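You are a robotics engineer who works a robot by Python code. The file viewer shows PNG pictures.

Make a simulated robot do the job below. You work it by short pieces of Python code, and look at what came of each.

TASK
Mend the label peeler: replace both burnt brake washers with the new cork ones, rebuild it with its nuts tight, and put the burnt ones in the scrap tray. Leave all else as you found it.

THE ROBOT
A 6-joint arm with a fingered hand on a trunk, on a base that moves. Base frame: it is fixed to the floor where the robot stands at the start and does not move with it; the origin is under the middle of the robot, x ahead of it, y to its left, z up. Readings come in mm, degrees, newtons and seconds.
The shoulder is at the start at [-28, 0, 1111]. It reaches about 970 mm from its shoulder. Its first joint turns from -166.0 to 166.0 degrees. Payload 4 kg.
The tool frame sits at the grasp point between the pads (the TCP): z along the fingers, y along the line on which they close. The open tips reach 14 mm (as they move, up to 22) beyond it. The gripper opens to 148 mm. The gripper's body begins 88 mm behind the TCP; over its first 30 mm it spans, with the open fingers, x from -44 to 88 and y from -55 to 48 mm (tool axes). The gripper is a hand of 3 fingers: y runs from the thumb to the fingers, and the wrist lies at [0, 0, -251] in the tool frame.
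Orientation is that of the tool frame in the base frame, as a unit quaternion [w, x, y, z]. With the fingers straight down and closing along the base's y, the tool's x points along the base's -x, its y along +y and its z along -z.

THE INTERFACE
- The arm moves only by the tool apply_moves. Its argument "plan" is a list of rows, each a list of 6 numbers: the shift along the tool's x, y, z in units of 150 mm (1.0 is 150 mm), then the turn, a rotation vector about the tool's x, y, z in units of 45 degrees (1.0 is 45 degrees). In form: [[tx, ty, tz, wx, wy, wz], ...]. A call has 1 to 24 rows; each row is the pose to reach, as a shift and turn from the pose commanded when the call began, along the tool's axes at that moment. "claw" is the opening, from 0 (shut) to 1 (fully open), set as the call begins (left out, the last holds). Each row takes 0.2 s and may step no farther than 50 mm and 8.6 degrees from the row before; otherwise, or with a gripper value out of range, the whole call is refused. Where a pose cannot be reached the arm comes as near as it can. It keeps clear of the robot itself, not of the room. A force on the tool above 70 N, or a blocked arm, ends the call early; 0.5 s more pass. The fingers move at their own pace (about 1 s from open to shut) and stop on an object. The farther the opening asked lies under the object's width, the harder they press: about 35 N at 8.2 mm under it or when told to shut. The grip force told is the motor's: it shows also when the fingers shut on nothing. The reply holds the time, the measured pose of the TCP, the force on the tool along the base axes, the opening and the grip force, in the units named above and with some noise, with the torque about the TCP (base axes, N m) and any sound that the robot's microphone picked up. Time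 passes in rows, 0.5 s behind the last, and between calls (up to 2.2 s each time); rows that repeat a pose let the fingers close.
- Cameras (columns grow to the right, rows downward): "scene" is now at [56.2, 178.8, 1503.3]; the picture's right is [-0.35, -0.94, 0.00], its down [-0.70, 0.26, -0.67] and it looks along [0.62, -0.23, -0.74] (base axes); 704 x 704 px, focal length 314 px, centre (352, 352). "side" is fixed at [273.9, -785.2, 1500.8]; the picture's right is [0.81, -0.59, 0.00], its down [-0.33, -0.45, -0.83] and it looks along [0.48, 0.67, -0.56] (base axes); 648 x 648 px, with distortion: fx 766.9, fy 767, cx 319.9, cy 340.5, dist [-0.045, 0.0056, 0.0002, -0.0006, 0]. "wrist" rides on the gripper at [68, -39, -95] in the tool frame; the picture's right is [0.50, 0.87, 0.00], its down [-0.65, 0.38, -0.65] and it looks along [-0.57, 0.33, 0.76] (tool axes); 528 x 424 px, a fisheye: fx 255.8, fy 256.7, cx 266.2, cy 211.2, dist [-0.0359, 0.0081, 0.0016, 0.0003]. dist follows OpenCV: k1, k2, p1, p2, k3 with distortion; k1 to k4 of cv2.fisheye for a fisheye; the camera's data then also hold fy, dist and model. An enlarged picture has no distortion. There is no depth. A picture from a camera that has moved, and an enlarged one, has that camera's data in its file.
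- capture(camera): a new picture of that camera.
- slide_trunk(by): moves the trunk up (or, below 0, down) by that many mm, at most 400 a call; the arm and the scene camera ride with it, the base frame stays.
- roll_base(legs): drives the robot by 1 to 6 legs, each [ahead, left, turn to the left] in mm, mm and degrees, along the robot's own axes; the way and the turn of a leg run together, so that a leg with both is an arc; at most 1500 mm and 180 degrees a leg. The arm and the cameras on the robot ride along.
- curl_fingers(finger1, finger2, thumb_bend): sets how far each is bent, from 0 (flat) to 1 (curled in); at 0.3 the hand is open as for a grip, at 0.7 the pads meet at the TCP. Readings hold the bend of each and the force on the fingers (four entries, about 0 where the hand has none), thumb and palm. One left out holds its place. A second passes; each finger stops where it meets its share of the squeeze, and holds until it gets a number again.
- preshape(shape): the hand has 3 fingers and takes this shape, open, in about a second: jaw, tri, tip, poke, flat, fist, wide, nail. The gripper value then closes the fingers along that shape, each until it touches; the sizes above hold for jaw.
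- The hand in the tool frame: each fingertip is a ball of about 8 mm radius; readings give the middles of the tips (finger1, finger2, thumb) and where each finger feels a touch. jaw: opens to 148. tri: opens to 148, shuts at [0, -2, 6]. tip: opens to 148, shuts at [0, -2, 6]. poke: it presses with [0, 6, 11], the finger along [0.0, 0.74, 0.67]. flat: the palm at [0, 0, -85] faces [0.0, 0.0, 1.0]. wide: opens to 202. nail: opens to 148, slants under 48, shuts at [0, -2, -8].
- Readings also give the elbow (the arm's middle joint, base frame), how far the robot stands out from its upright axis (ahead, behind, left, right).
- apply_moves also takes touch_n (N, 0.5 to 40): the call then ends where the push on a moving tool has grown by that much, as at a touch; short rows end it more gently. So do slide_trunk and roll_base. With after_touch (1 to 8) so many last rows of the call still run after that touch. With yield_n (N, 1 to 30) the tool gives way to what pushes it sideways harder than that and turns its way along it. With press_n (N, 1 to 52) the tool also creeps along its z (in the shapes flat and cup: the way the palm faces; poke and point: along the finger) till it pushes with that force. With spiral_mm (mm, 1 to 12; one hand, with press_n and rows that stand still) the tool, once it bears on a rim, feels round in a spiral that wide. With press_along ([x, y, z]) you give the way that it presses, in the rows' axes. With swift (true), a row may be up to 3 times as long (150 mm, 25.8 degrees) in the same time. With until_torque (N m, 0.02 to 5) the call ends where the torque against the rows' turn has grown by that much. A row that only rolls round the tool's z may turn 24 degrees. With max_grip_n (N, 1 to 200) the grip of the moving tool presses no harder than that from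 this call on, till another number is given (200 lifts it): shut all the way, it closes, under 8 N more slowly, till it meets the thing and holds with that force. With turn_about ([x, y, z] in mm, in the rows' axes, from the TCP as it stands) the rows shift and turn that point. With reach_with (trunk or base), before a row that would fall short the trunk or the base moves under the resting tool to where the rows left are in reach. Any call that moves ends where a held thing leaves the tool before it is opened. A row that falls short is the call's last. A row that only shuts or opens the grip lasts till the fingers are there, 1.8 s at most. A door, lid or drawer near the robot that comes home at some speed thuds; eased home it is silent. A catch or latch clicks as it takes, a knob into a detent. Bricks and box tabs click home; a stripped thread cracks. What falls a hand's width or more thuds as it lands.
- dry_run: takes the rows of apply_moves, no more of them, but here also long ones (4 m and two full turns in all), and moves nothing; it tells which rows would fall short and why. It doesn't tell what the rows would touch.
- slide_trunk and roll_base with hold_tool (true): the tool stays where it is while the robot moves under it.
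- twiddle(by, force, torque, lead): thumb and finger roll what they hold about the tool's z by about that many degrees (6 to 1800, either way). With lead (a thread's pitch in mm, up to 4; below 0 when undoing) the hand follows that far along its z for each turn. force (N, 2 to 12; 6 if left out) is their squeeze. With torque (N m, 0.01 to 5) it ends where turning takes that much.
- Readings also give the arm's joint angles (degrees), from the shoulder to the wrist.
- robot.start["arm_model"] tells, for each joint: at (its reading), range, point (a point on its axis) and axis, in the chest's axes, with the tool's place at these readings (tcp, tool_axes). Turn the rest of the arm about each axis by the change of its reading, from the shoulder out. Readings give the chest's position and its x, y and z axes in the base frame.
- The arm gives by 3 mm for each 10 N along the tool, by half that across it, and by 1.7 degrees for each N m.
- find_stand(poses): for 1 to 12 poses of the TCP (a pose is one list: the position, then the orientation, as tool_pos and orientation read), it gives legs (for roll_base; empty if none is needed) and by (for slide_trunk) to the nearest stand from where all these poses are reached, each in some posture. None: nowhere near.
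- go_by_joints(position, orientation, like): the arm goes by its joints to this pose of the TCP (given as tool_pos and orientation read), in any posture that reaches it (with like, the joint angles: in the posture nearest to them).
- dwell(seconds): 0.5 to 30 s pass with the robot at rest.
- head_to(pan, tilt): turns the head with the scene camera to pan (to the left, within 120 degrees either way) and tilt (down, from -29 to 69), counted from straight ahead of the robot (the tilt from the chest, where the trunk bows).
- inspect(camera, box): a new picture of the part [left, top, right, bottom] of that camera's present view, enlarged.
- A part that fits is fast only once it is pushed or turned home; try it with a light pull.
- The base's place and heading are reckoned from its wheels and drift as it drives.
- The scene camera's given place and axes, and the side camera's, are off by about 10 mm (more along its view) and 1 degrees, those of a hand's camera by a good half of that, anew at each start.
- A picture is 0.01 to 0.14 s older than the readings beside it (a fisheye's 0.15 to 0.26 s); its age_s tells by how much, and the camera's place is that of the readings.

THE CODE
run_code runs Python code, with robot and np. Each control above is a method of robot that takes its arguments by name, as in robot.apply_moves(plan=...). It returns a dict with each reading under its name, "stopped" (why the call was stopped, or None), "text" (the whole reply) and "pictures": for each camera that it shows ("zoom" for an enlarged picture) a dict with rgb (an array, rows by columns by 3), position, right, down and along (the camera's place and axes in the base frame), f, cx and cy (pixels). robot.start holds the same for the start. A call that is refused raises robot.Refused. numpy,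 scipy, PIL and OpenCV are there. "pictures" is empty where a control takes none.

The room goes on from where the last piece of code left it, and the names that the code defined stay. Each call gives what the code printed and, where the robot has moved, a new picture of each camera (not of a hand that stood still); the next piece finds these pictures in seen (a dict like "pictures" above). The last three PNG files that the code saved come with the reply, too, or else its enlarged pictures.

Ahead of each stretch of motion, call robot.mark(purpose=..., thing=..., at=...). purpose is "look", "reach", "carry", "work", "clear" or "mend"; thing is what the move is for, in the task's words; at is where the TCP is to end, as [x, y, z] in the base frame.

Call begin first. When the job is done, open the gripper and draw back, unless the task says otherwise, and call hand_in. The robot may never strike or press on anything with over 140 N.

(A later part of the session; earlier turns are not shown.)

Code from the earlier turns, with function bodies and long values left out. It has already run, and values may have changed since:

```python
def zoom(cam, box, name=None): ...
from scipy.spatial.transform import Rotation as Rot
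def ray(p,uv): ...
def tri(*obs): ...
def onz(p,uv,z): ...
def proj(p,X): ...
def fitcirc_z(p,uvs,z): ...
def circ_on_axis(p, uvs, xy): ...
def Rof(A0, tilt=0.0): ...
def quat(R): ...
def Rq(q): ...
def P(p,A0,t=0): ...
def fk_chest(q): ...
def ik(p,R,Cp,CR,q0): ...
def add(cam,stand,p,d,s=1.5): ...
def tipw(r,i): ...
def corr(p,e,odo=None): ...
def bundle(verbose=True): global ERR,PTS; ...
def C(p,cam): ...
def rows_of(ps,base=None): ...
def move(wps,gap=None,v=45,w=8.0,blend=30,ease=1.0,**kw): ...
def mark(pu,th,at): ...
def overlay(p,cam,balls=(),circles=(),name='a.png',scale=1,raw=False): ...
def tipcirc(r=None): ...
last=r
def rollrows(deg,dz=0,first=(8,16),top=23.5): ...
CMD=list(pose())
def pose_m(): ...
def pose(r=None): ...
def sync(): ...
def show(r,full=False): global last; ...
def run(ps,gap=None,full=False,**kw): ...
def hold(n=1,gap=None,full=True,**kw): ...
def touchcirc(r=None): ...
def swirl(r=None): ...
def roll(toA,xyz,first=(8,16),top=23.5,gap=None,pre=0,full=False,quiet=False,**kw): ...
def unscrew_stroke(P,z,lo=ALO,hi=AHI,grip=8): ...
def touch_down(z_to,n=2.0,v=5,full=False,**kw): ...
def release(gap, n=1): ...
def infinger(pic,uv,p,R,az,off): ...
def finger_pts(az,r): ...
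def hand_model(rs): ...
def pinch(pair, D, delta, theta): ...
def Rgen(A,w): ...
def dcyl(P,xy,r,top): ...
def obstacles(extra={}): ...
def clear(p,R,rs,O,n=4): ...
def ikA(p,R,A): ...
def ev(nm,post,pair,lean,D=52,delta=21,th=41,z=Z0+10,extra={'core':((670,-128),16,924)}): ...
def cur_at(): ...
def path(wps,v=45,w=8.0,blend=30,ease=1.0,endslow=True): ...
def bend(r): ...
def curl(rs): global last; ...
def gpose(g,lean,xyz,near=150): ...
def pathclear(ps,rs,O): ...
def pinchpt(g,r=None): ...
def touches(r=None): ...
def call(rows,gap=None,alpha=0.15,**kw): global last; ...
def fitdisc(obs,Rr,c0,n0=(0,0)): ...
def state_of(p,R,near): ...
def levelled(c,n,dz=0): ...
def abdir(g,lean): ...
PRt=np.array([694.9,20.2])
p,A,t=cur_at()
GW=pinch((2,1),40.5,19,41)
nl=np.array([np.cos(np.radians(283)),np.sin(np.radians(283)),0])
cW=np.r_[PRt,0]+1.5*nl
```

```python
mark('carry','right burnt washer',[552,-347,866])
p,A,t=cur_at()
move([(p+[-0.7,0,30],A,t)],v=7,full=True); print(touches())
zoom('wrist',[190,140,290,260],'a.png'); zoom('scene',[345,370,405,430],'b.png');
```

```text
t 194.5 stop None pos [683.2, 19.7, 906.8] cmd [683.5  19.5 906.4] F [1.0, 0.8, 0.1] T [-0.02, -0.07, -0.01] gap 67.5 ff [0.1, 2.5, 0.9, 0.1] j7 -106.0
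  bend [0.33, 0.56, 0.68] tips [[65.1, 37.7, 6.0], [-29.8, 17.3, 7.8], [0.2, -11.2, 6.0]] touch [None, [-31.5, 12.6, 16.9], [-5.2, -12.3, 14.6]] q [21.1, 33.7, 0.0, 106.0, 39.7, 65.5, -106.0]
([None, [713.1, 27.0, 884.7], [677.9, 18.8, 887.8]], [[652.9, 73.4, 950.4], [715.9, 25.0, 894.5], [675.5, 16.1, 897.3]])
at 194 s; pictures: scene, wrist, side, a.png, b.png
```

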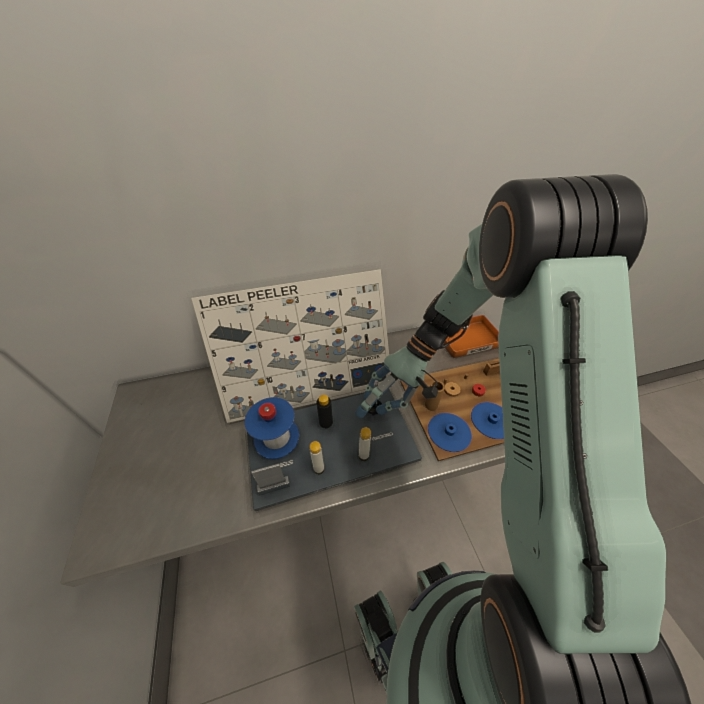

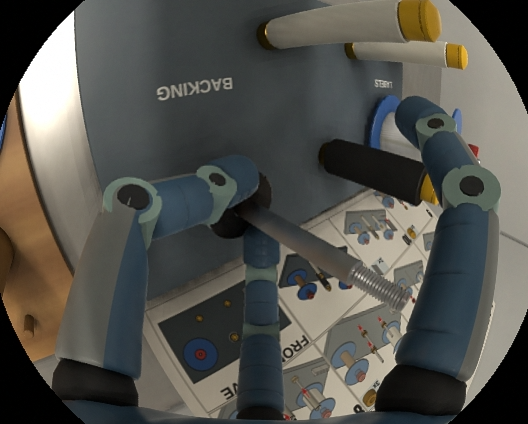

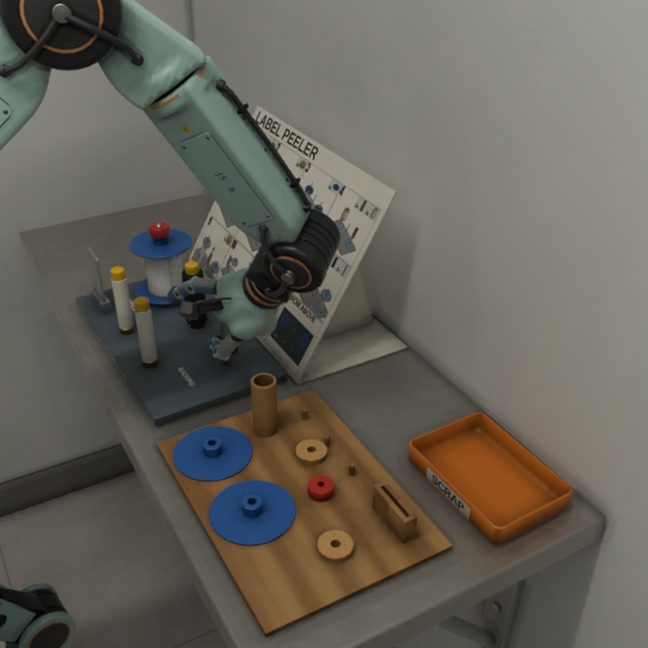

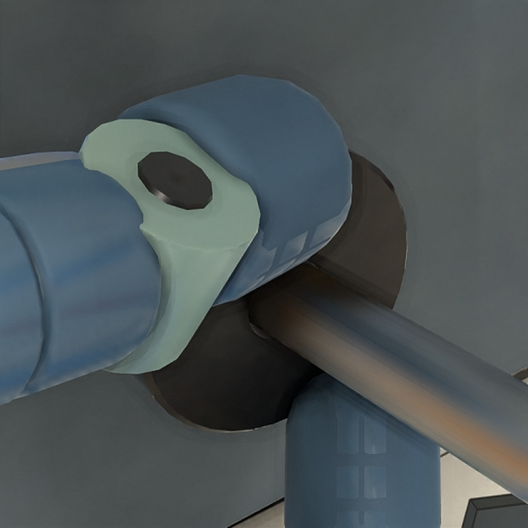

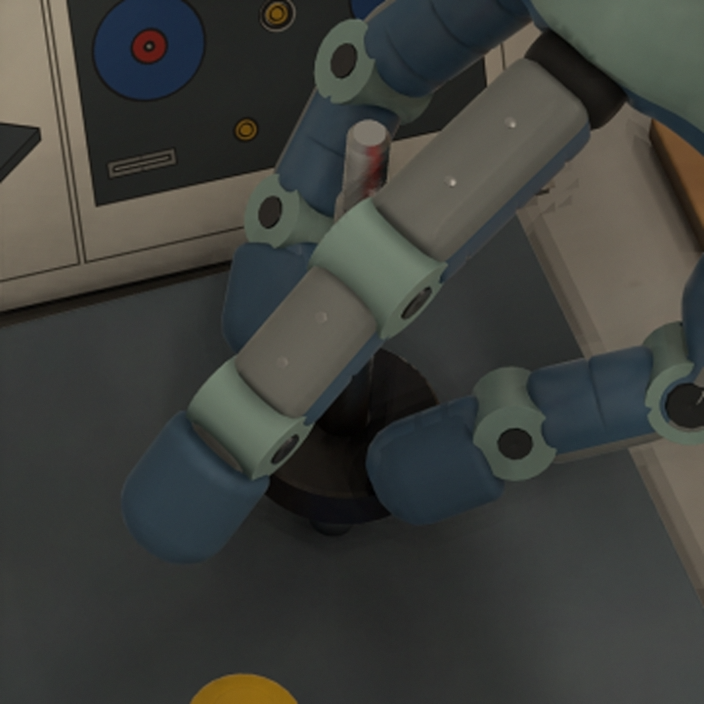

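```python
curl([None,25,8]); print(touches())
if last.get('touch') and last['touch'][1] is not None and last['touch'][2] is not None:
    p,A,t=cur_at()
    move([(p+[-1.2,0,38],A,t)],v=8,full=True); print(touches())
zoom('wrist',[190,140,290,260],'a.png');
```

```text
t 195.5 stop None pos [681.0, 18.4, 906.6] cmd [683.5  19.5 906.4] F [-4.1, -1.7, -2.5] T [-0.03, 0.05, -0.02] gap 65.1 ff [0.0, 6.9, 10.3, 0.1] j7 -106.0
  bend [0.33, 0.54, 0.69] tips [[65.1, 37.7, 6.0], [-30.8, 19.7, 8.3], [-0.1, -6.5, 4.3]] touch [None, [-32.9, 14.3, 17.8], [-5.0, -8.4, 14.2]] q [21.2, 33.8, 0.0, 106.2, 39.6, 65.5, -106.0]
  r [75.2 36.6  6.5]
([None, [712.9, 26.9, 883.9], [677.9, 19.9, 889.7]], [[650.7, 72.1, 950.1], [715.8, 25.3, 894.5], [676.6, 16.7, 900.4]])
t 196.7 stop stopped in row 5: the held thing left the tool; the commanded pose is now the measured one pos [682.9, 19.0, 923.2] cmd [682.9  19.  923.2] F [2.0, 2.3, 1.5] T [-0.01, 0.0, 0.01] gap 65.8 ff [0.1, 2.5, 0.0, 0.0] j7 -104.8
  bend [0.33, 0.62, 0.7] tips [[65.1, 37.7, 6.0], [-20.1, 13.0, 5.0], [1.2, -9.4, 5.7]] touch [None, [-16.0, 7.4, 3.6], None] q [21.1, 31.9, 0.0, 106.0, 39.2, 67.0, -104.8]
([None, [699.4, 20.2, 916.2], None], [[652.6, 72.7, 966.7], [705.8, 23.3, 915.7], [675.6, 16.8, 915.2]])
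at 197 s; pictures: scene, wrist, side, a.png
```

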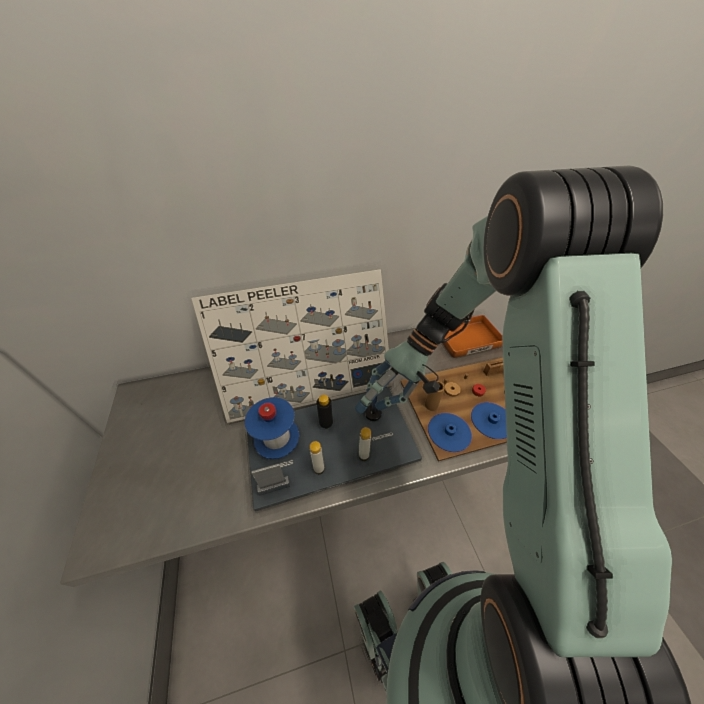

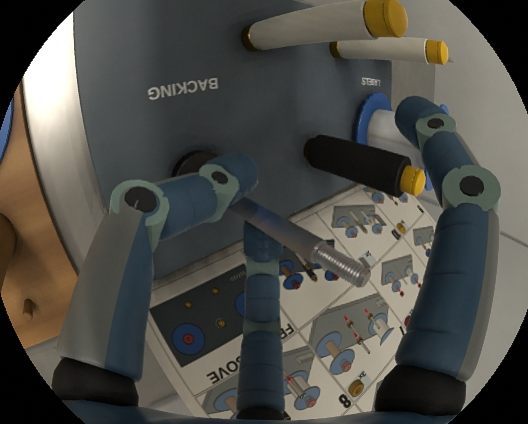

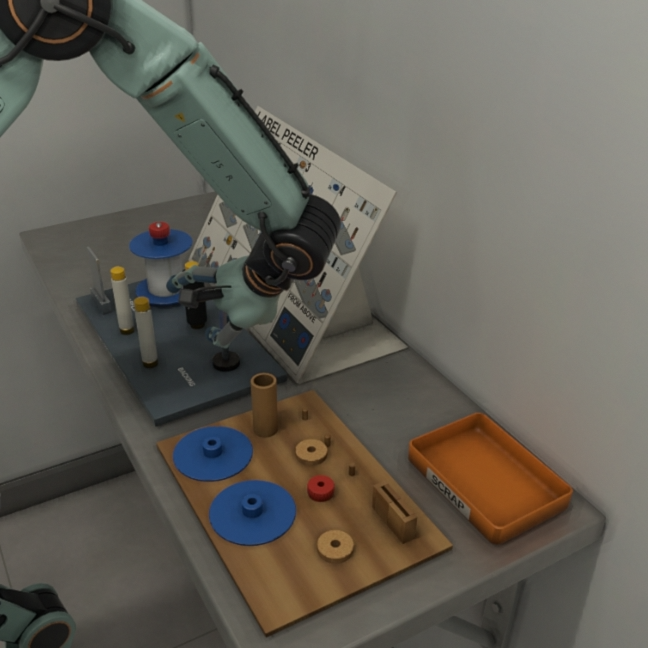

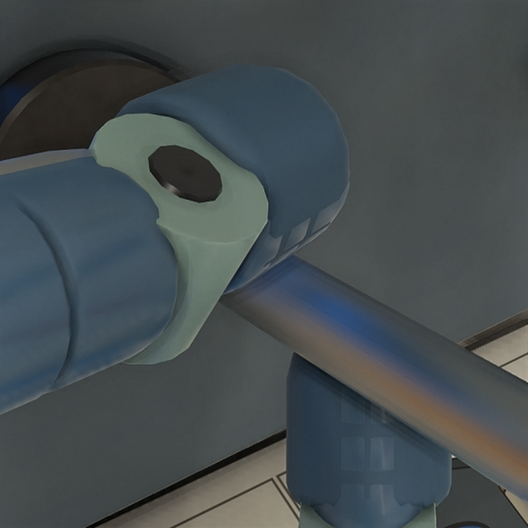

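```python
CMD[0]=np.array([682.9,19.3,923.2])
GW=pinch((2,1),40.5,19.5,41); print(GW['rA'],GW['rB']); ab=abdir(GW,283)
cW=np.r_[695.2,20.0,0]+3.5*nl
mark('mend','right burnt washer',gpose(GW,283,cW+[0,0,865])[0])
curl([None,42,13])
move([gpose(GW,283,cW+[0,0,873]-4.5*ab)],v=22,max_grip_n=10)
move([gpose(GW,283,cW+[0,0,864.8]-4.5*ab),gpose(GW,283,cW+[0,0,864.6]+0.3*ab)],v=3,blend=1.5,full=True); print(pinchpt(GW),touches())
zoom('wrist',[190,140,290,260],'a.png')
curl([None,24,None]); print(touches())
zoom('wrist',[190,140,290,260],'b.png');
```

```text
12.944988433572728 32.44498843357273
t 197.9 stop None pos [682.6, 19.5, 922.4] cmd [682.9  19.3 923.2] F [-0.6, -0.1, 0.0] T [-0.01, -0.01, 0.0] gap 68.6 ff [0.0, 0.0, 0.1, 0.0] j7 -104.8
  bend [0.33, 0.52, 0.67] tips [[65.1, 37.7, 6.0], [-37.7, 20.5, 5.8], [-0.6, -12.9, 5.8]] touch None q [21.2, 31.9, 0.0, 106.0, 39.1, 67.0, -104.8]
  r [75.2 42.9 12.9]
t 199.0 stop None pos [679.0, 16.0, 882.3] cmd [680.1  16.2 882.9] F [0.0, -0.3, -0.9] T [-0.02, -0.01, -0.02] gap 68.6 ff [0.0, 0.0, 0.1, 0.0] j7 -108.7
t 200.7 stop None pos [684.1, 18.0, 874.4] cmd [684.9  17.3 874.6] F [-2.5, -0.2, 1.6] T [-0.03, 0.08, -0.02] gap 69.0 ff [0.0, 0.1, 3.4, 0.0] j7 -108.6
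  bend [0.33, 0.51, 0.66] tips [[65.1, 37.7, 6.0], [-37.7, 20.5, 5.8], [0.2, -14.6, 5.7]] touch [None, None, [-4.7, -13.4, 9.3]] q [20.9, 37.8, 0.0, 105.0, 40.5, 63.1, -108.6]
[696.3  16.7 864.6] ([None, None, [678.6, 13.1, 859.1]], [[653.1, 71.5, 917.7], [725.3, 21.6, 861.4], [674.6, 11.8, 863.6]])
t 202.0 stop None pos [685.1, 16.8, 874.0] cmd [684.9  17.3 874.6] F [-0.2, 0.3, 2.9] T [0.03, 0.01, 0.01] gap 69.8 ff [0.1, 2.0, 2.9, 0.0] j7 -108.7
  bend [0.33, 0.53, 0.65] tips [[65.1, 37.7, 6.0], [-31.9, 19.6, 7.7], [-0.3, -16.1, 4.2]] touch [None, [-30.2, 14.1, 8.9], [-4.9, -14.4, 8.9]] q [20.9, 37.9, 0.0, 105.0, 40.6, 63.0, -108.7]
  r [75.2 37.4 16.1]
([None, [716.1, 20.8, 859.5], [679.3, 10.9, 858.4]], [[654.0, 70.3, 917.2], [720.9, 23.1, 862.1], [675.4, 8.5, 863.4]])
at 202 s; pictures: scene, wrist, side, a.png, b.png
```

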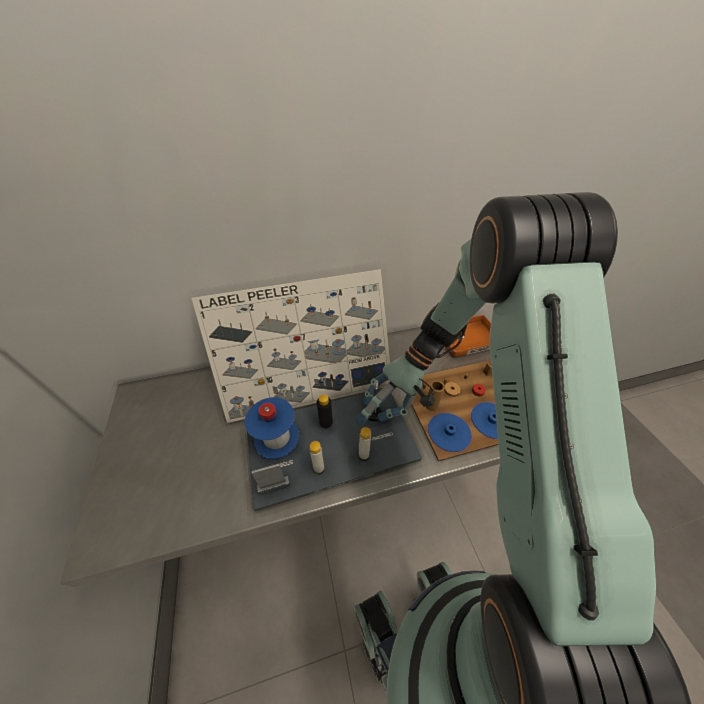

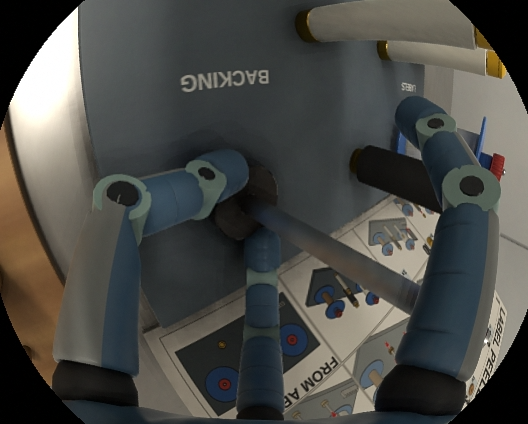

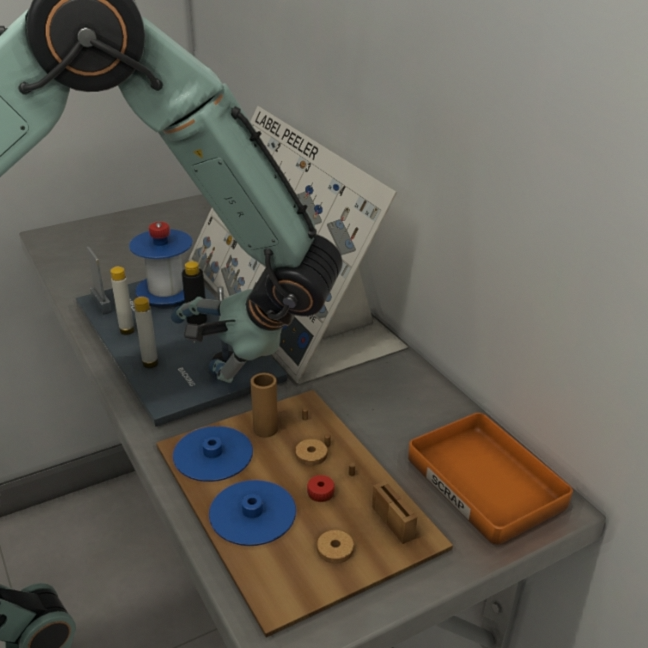

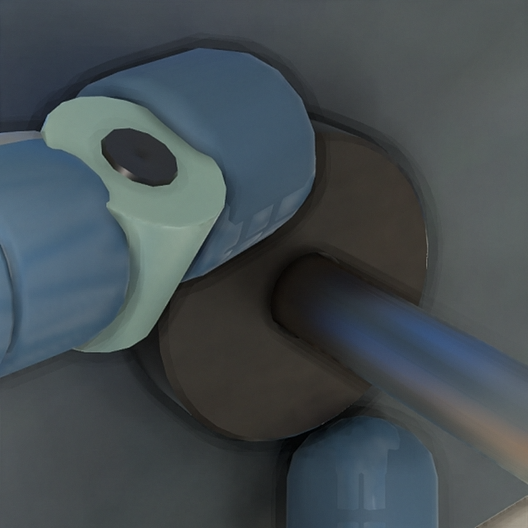

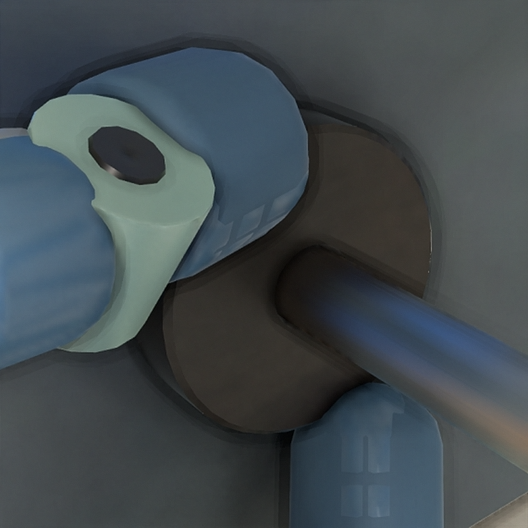

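```python
curl([None,40,None])
move([gpose(GW,283,cW+[0,0,867.0]+0.8*ab-1.0*nl)],v=3,full=True); print(pinchpt(GW),touches())
curl([None,24,None]); print(touches())
zoom('wrist',[190,140,290,260],'b.png');
```

```text
t 203.2 stop None pos [682.9, 18.1, 873.8] cmd [684.9  17.3 874.6] F [-0.9, -0.5, 0.2] T [0.02, 0.0, 0.01] gap 68.6 ff [0.0, 0.0, 0.8, 0.0] j7 -108.7
  bend [0.33, 0.53, 0.67] tips [[65.1, 37.7, 6.0], [-33.9, 20.0, 7.6], [0.2, -13.1, 6.1]] touch [None, None, [-4.1, -13.1, 11.8]] q [20.9, 37.9, 0.0, 105.0, 40.5, 63.0, -108.7]
  r [75.2 39.4 13.1]
t 204.3 stop None pos [684.4, 18.9, 874.8] cmd [685.1  18.5 876.7] F [0.0, 0.2, -0.4] T [-0.03, -0.03, 0.01] gap 68.8 ff [0.0, 0.0, 0.7, 0.0] j7 -108.5
  bend [0.33, 0.52, 0.66] tips [[65.1, 37.7, 6.0], [-35.7, 21.4, 6.3], [0.1, -14.1, 5.7]] touch [None, None, [-4.9, -15.3, 13.5]] q [20.8, 37.7, 0.0, 105.1, 40.6, 63.1, -108.5]
[696.4  17.8 866.7] ([None, None, [677.4, 15.3, 855.3]], [[653.3, 72.4, 918.0], [724.5, 24.1, 863.0], [675.3, 13.0, 864.1]])
t 205.3 stop None pos [684.7, 18.9, 874.9] cmd [685.1  18.5 876.7] F [0.5, 0.2, 0.6] T [-0.02, 0.01, -0.01] gap 69.3 ff [0.0, 2.0, 2.4, 0.0] j7 -108.5
  bend [0.33, 0.55, 0.66] tips [[65.1, 37.7, 6.0], [-30.5, 18.0, 6.6], [0.1, -15.0, 4.2]] touch [None, [-29.5, 12.0, 9.5], [-4.9, -16.8, 14.1]] q [20.8, 37.6, 0.0, 105.0, 40.6, 63.1, -108.5]
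  r [75.2 35.4 15. ]
([None, [713.9, 22.1, 859.3], [676.8, 14.7, 854.3]], [[653.6, 72.4, 918.1], [718.6, 23.9, 863.7], [675.3, 11.5, 865.0]])
at 205 s; pictures: scene, wrist, side, b.png
```

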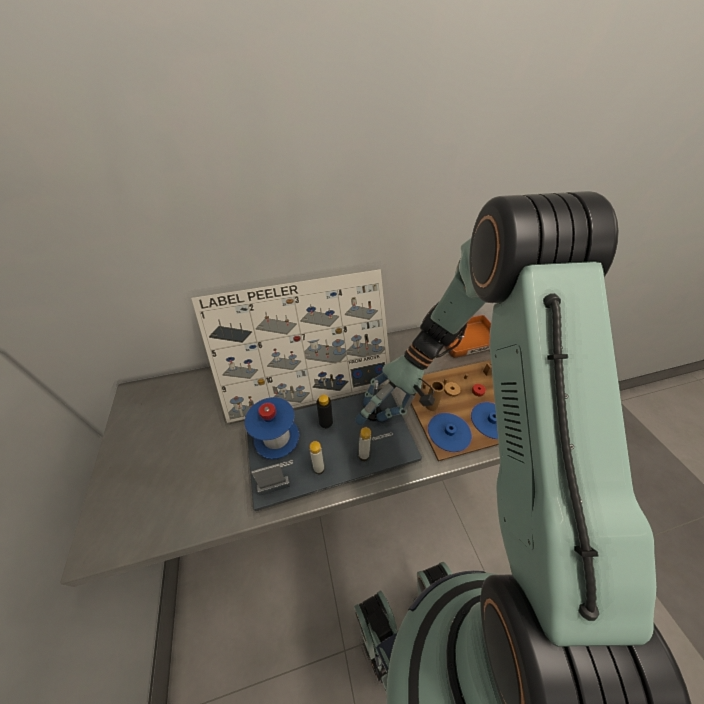

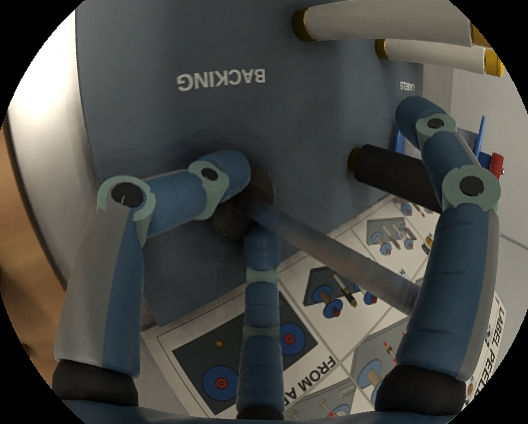

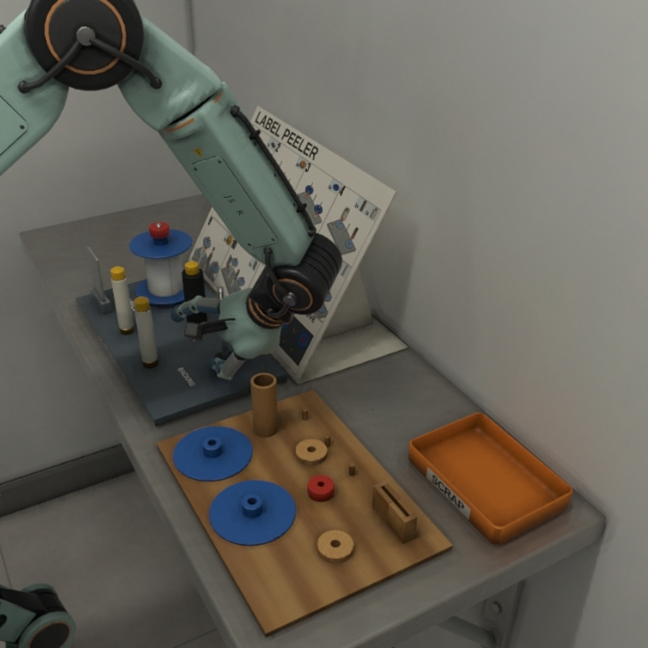

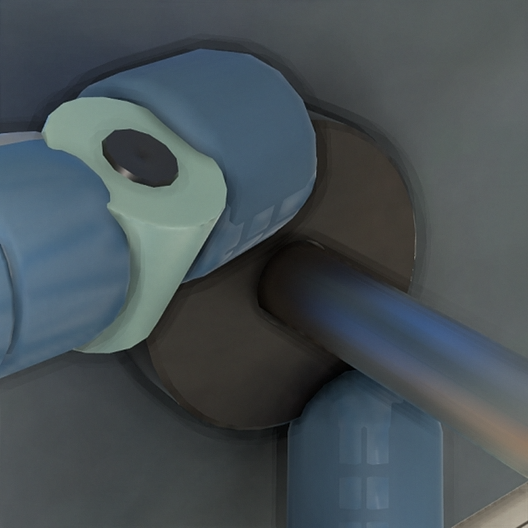

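```python
def turned(c,rv,shift=(0,0,0)):
    p,R=pose(); Q=Rot.from_rotvec(np.radians(rv)).as_matrix()
    return state_of(c+Q@(p-c)+np.array(shift),Q@R,cur_at()[1])
ax=np.cross(ab,[0,0,1.])  # turning about this raises the +ab side
print(Rot.from_rotvec(ax*0.05).apply(ab))
curl([None,39,None])
move([turned(np.array([676.8,14.7,855.5]),ax*3.3)],w=2,full=True); print(touches())
curl([None,24,None]); print(touches())
zoom('wrist',[190,140,290,260],'b.png');
```

```text
[0.97315236 0.22466992 0.04997917]
t 206.5 stop None pos [684.8, 18.9, 874.8] cmd [685.1  18.5 876.7] F [0.7, -0.7, -0.4] T [-0.01, 0.0, -0.02] gap 69.5 ff [0.0, 0.0, 0.0, 0.1] j7 -108.5
  bend [0.33, 0.53, 0.65] tips [[65.1, 37.7, 6.0], [-32.8, 20.1, 6.0], [0.1, -15.0, 4.2]] touch None q [20.8, 37.7, 0.0, 105.0, 40.6, 63.1, -108.5]
  r [75.2 38.5 15. ]
t 207.8 stop None pos [683.8, 17.5, 876.7] cmd [683.9  18.1 877.1] F [-1.1, -0.3, -0.3] T [-0.01, 0.0, -0.01] gap 68.8 ff [0.0, 0.0, 0.3, 0.0] j7 -113.2
  bend [0.33, 0.53, 0.66] tips [[65.1, 37.7, 6.0], [-32.3, 19.2, 6.5], [-0.1, -14.2, 4.8]] touch None q [21.7, 36.7, 0.0, 107.2, 43.1, 61.6, -113.2]
([], [[650.5, 70.3, 919.0], [720.4, 22.7, 867.3], [675.5, 11.1, 866.0]])
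t 209.1 stop None pos [684.0, 17.8, 876.8] cmd [683.9  18.1 877.1] F [0.7, 0.0, 1.1] T [0.02, -0.03, -0.02] gap 69.6 ff [0.0, 2.0, 1.9, 0.0] j7 -113.2
  bend [0.33, 0.57, 0.65] tips [[65.1, 37.7, 6.0], [-27.2, 15.4, 7.1], [0.0, -15.5, 5.3]] touch [None, [-28.6, 12.2, 16.5], [-4.5, -16.0, 12.3]] q [21.7, 36.7, 0.0, 107.2, 43.1, 61.6, -113.2]
  r [75.2 31.3 15.5]
([None, [712.6, 26.2, 858.0], [677.5, 13.5, 857.7]], [[650.7, 70.6, 919.1], [714.2, 22.7, 867.3], [674.8, 10.9, 865.1]])
at 209 s; pictures: scene, wrist, side, b.png
```

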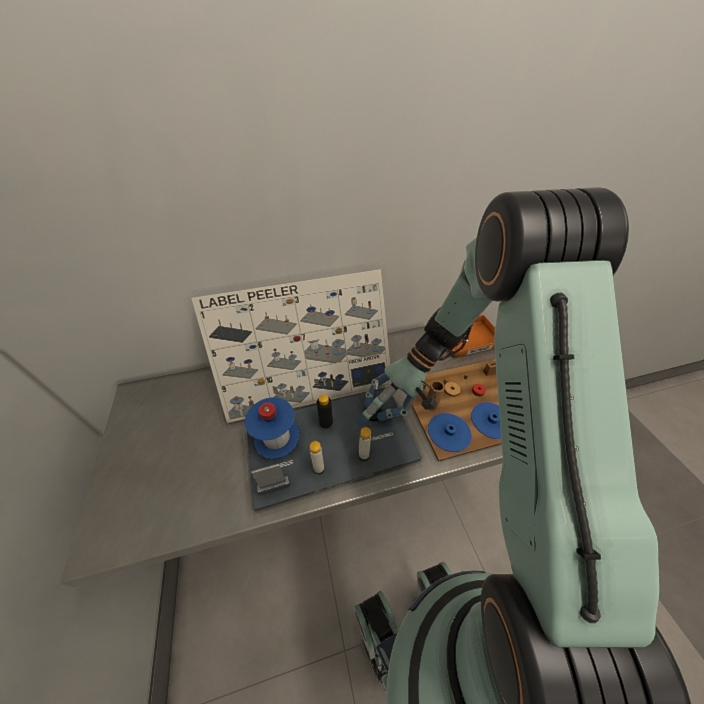

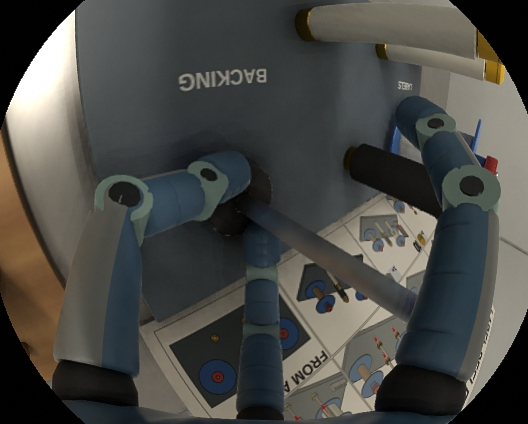

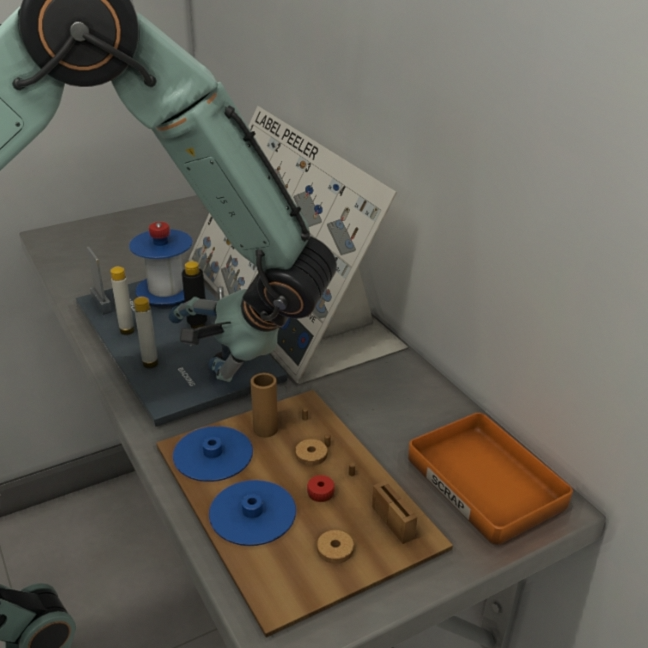

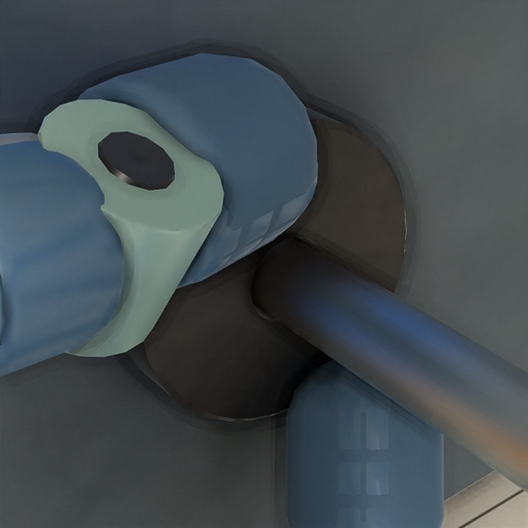

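```python
mark('carry','right burnt washer',[552,-347,866])
p,A,t=cur_at()
move([(p+[0,0,4],A,t)],v=4,max_grip_n=16,full=True); print(touches())
curl([None,24,None]); print(touches())
def held(pair=(1,2)):
    T=last.get('touch'); return bool(T) and all(T[i] is not None for i in pair)
if held():
    p,A,t=cur_at()
    move([(p+[0,0,45],A,t)],v=4,full=True); print(touches())
zoom('wrist',[190,140,290,260],'b.png');
```

```text
t 210.0 stop None pos [682.9, 18.7, 879.9] cmd [683.9  18.1 881.1] F [-2.6, -0.9, -0.6] T [-0.06, 0.08, 0.0] gap 68.6 ff [0.1, 2.4, 5.4, 0.0] j7 -112.7
  bend [0.33, 0.56, 0.67] tips [[65.1, 37.7, 6.0], [-28.1, 16.5, 7.8], [0.6, -12.1, 6.4]] touch [None, [-31.0, 11.0, 15.8], [-4.1, -14.6, 15.3]] q [21.6, 36.4, 0.0, 107.2, 42.9, 61.9, -112.7]
([None, [712.8, 25.0, 860.0], [676.5, 17.4, 859.4]], [[649.6, 71.6, 922.2], [714.4, 24.5, 870.0], [675.0, 15.0, 869.4]])
t 211.3 stop None pos [684.6, 18.0, 880.0] cmd [683.9  18.1 881.1] F [1.0, -0.8, 1.0] T [-0.02, -0.02, 0.0] gap 69.8 ff [0.0, 3.5, 3.7, 0.0] j7 -112.8
  bend [0.33, 0.58, 0.67] tips [[65.1, 37.7, 6.0], [-25.0, 17.1, 7.0], [-0.1, -15.9, 6.5]] touch [None, [-27.2, 12.4, 16.2], [-5.0, -17.2, 15.6]] q [21.7, 36.4, 0.0, 107.1, 43.0, 61.9, -112.8]
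  r [75.2 30.3 15.9]
([None, [712.2, 26.8, 862.2], [677.5, 14.8, 857.6]], [[651.3, 70.8, 922.3], [714.0, 24.8, 872.4], [675.1, 11.6, 867.2]])
t 214.4 stop None pos [684.1, 19.2, 924.7] cmd [683.9  18.2 925.9] F [-0.7, -0.9, -0.8] T [-0.05, 0.0, 0.01] gap 69.4 ff [0.0, 4.8, 5.9, 0.0] j7 -109.1
  bend [0.33, 0.58, 0.69] tips [[65.1, 37.7, 6.0], [-24.9, 16.7, 8.4], [0.4, -14.7, 8.0]] touch [None, [-27.5, 11.5, 17.5], [-4.6, -17.5, 17.2]] q [21.9, 30.8, 0.0, 107.6, 41.1, 65.8, -109.1]
([None, [711.3, 28.2, 905.3], [676.3, 17.0, 901.1]], [[650.7, 72.0, 967.0], [713.0, 26.7, 915.9], [674.7, 14.7, 911.6]])
at 214 s; pictures: scene, wrist, side, b.png
```

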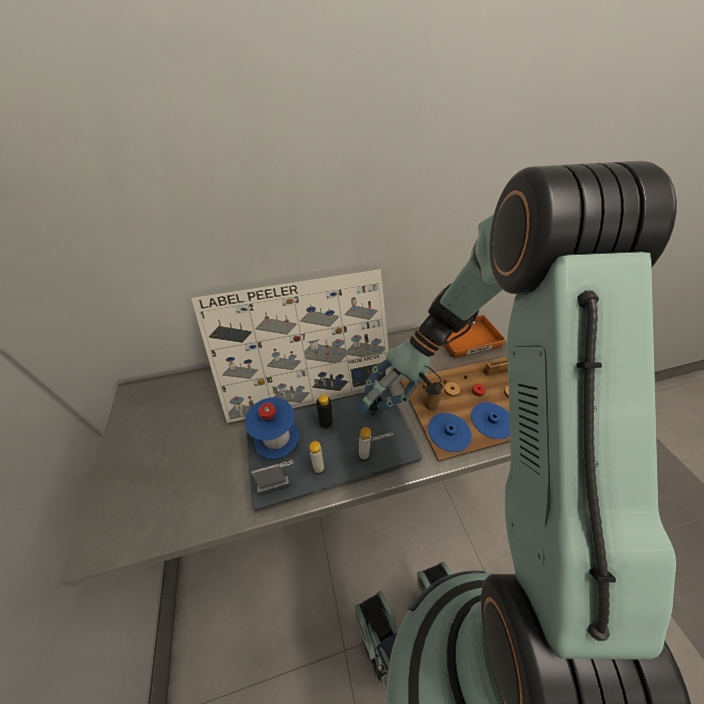

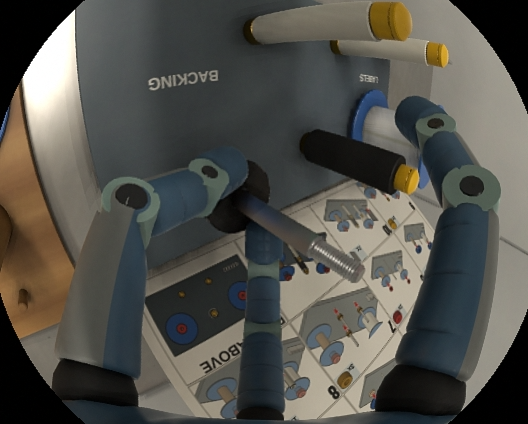

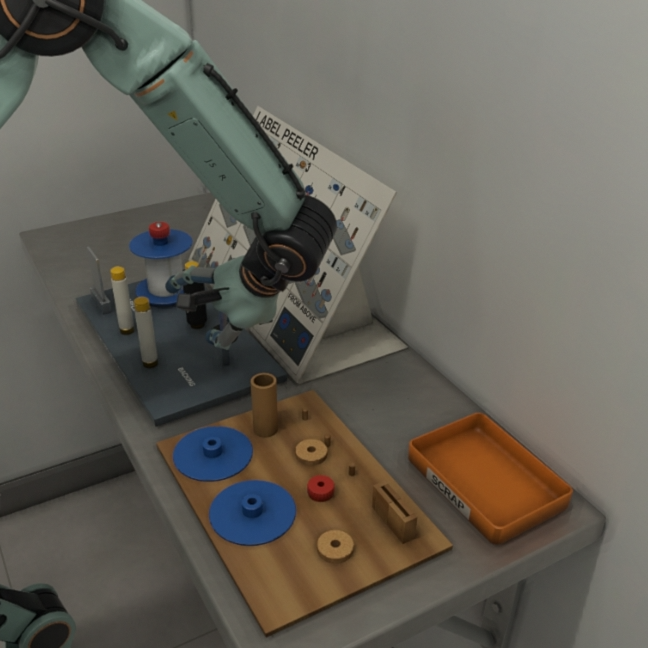

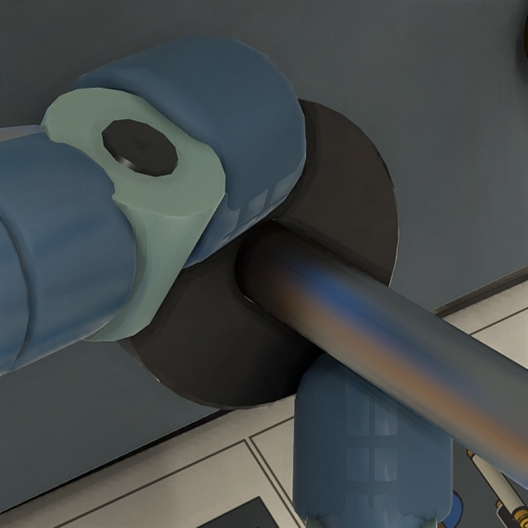

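```python
p,A,t=cur_at()
move([(p+[-0.3,0,66],A,t)],v=4,full=True); print(touches())
zoom('wrist',[190,140,290,260],'a.png'); zoom('scene',[345,355,405,415],'b.png');
```

```text
t 215.9 stop stopped in row 6: the held thing left the tool; the commanded pose is now the measured one pos [682.8, 19.2, 940.0] cmd [682.8  19.2 940. ] F [2.0, 0.6, 0.4] T [-0.02, 0.0, 0.01] gap 68.6 ff [0.1, 1.8, 0.0, 0.1] j7 -108.1
  bend [0.33, 0.62, 0.67] tips [[65.1, 37.7, 6.0], [-18.5, 11.8, 6.1], [0.6, -12.4, 6.0]] touch [None, [-15.3, 6.5, 4.2], None] q [22.0, 29.3, 0.0, 107.6, 40.7, 67.0, -108.1]
([None, [698.6, 20.7, 933.4], None], [[649.5, 72.0, 982.3], [704.0, 24.3, 933.3], [674.8, 15.0, 929.6]])
at 216 s; pictures: scene, wrist, side, a.png, b.png
```

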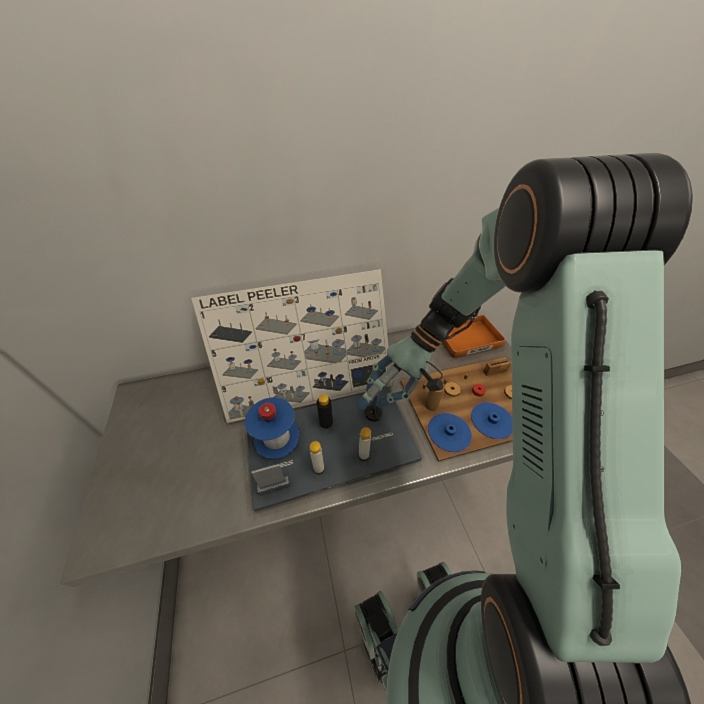

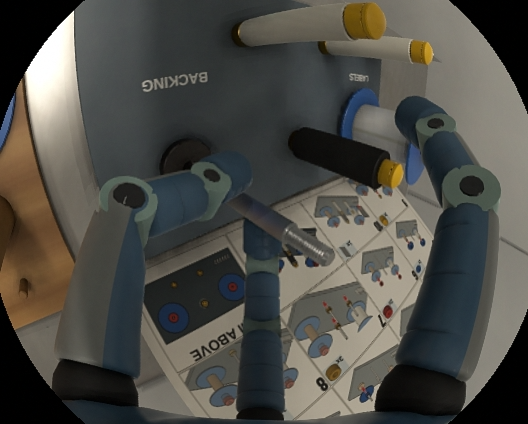

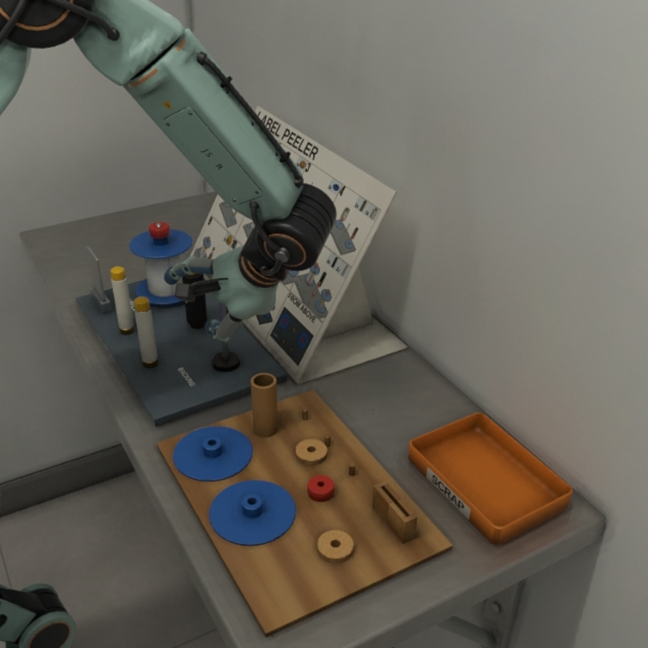

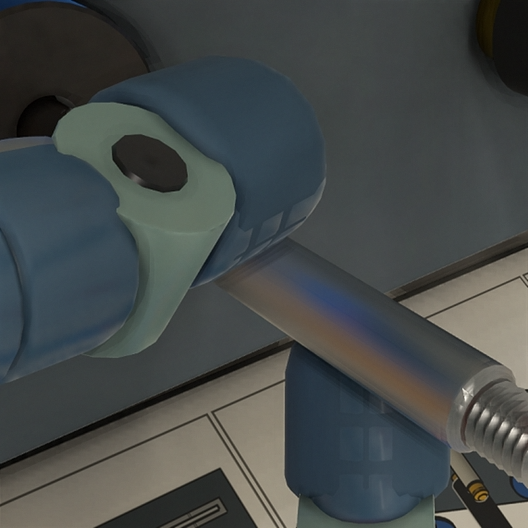

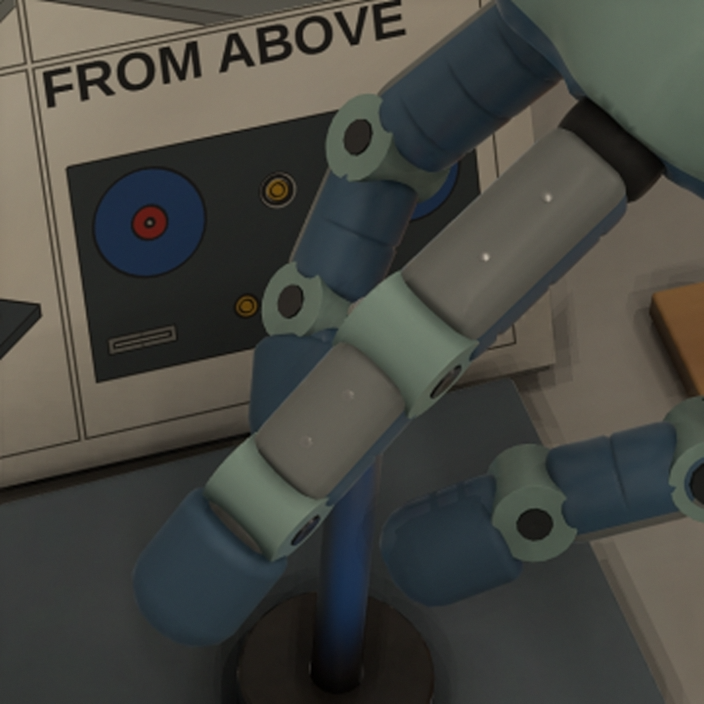

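```python
cW=np.r_[695.2,20.0,0]+3.8*nl
mark('mend','right burnt washer',gpose(GW,283,cW+[0,0,865])[0])
curl([None,42,13])
move([gpose(GW,283,cW+[0,0,876]-4.0*ab)],v=22,max_grip_n=30)
move([gpose(GW,283,cW+[0,0,867.6]-4.0*ab),gpose(GW,283,cW+[0,0,867.4]+0.0*ab)],v=3,blend=1.5,full=True); print(pinchpt(GW),touches())
curl([None,29.5,None]); print(touches())
zoom('wrist',[190,140,290,260],'a.png');
```

```text
t 217.1 stop None pos [683.4, 18.1, 939.7] cmd [682.8  19.2 940. ] F [-0.2, -0.2, -0.2] T [0.04, 0.01, 0.03] gap 69.0 ff [0.1, 0.1, 0.0, 0.1] j7 -108.1
  bend [0.33, 0.52, 0.67] tips [[65.1, 37.7, 6.0], [-37.1, 21.8, 6.1], [0.1, -14.0, 6.4]] touch None q [22.0, 29.3, 0.0, 107.6, 40.7, 67.0, -108.1]
  r [75.2 43.  14. ]
t 218.2 stop None pos [678.8, 16.3, 885.3] cmd [680.5  16.1 885.9] F [0.3, 0.0, 0.1] T [-0.01, 0.0, 0.03] gap 69.0 ff [0.1, 0.0, 0.0, 0.2] j7 -108.9
t 219.9 stop None pos [684.8, 16.4, 877.0] cmd [684.7  16.9 877.4] F [-1.9, -1.8, 2.1] T [-0.03, 0.03, -0.01] gap 69.1 ff [0.0, 0.0, 2.9, 0.0] j7 -108.9
  bend [0.33, 0.51, 0.68] tips [[65.1, 37.7, 6.0], [-36.4, 21.9, 5.4], [0.1, -14.4, 6.8]] touch [None, None, [-5.0, -13.1, 11.6]] q [21.2, 37.6, 0.0, 105.0, 40.6, 63.2, -108.9]
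[696.1  16.3 867.4] ([None, None, [679.6, 13.1, 859.9]], [[653.5, 69.9, 920.1], [725.9, 21.1, 865.9], [675.4, 11.0, 865.3]])
t 221.2 stop None pos [686.8, 15.6, 877.2] cmd [684.7  16.9 877.4] F [-0.9, -0.3, 6.1] T [-0.05, 0.04, 0.03] gap 68.6 ff [0.0, 8.1, 10.5, 0.1] j7 -108.3
  bend [0.33, 0.57, 0.69] tips [[65.1, 37.7, 6.0], [-28.1, 16.1, 7.3], [-0.6, -13.1, 7.1]] touch [None, [-30.1, 11.7, 14.7], [-5.3, -14.6, 14.2]] q [21.1, 37.8, 0.0, 104.5, 40.3, 63.9, -108.3]
  r [75.2 32.4 13.1]
([None, [715.5, 21.8, 857.3], [680.4, 12.9, 857.3]], [[655.7, 68.9, 920.6], [717.5, 20.8, 865.8], [678.6, 11.1, 865.6]])
at 221 s; pictures: scene, wrist, side, a.png
```

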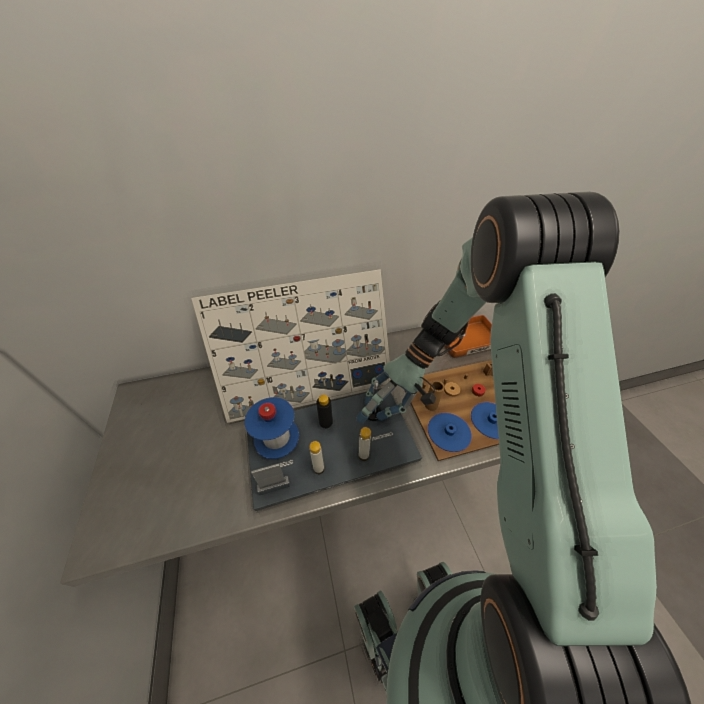

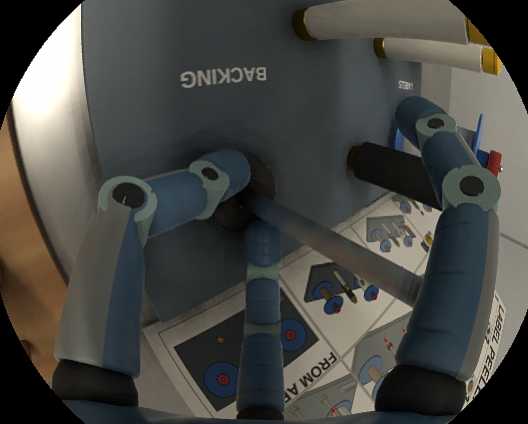

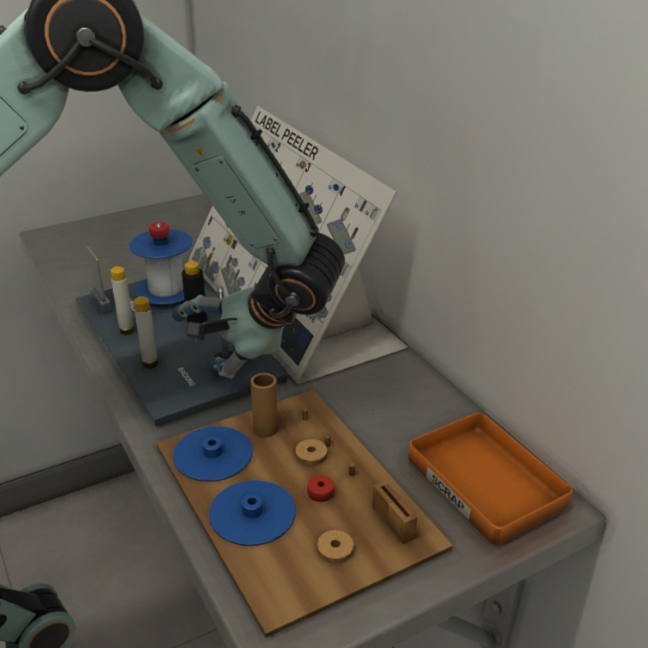

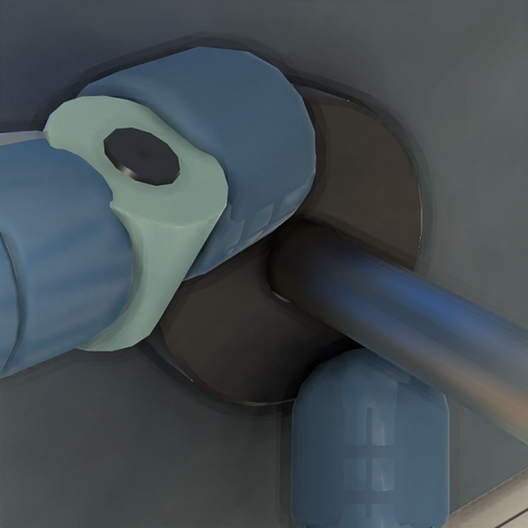

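```python
mark('carry','right burnt washer',[790,-165,860])
p,A,t=cur_at()
move([(p+[-0.5,0,113],A,t)],v=8,full=True); print(touches())
zoom('wrist',[190,140,290,260],'a.png'); zoom('scene',[345,355,405,415],'b.png');
```

```text
t 223.4 stop stopped in row 9: the held thing left the tool; the commanded pose is now the measured one pos [685.4, 17.4, 928.9] cmd [685.4  17.4 928.9] F [0.0, -0.2, 0.1] T [-0.01, -0.01, 0.01] gap 68.9 ff [0.1, 0.0, 0.0, 0.1] j7 -104.6
  bend [0.33, 0.59, 0.66] tips [[65.1, 37.7, 6.0], [-25.1, 14.5, 4.8], [0.1, -13.5, 5.1]] touch None q [21.4, 31.6, 0.0, 105.1, 38.6, 68.2, -104.6]
([], [[654.3, 70.7, 972.3], [713.2, 21.0, 920.1], [676.7, 11.6, 918.9]])
at 223 s; pictures: scene, wrist, side, a.png, b.png
```

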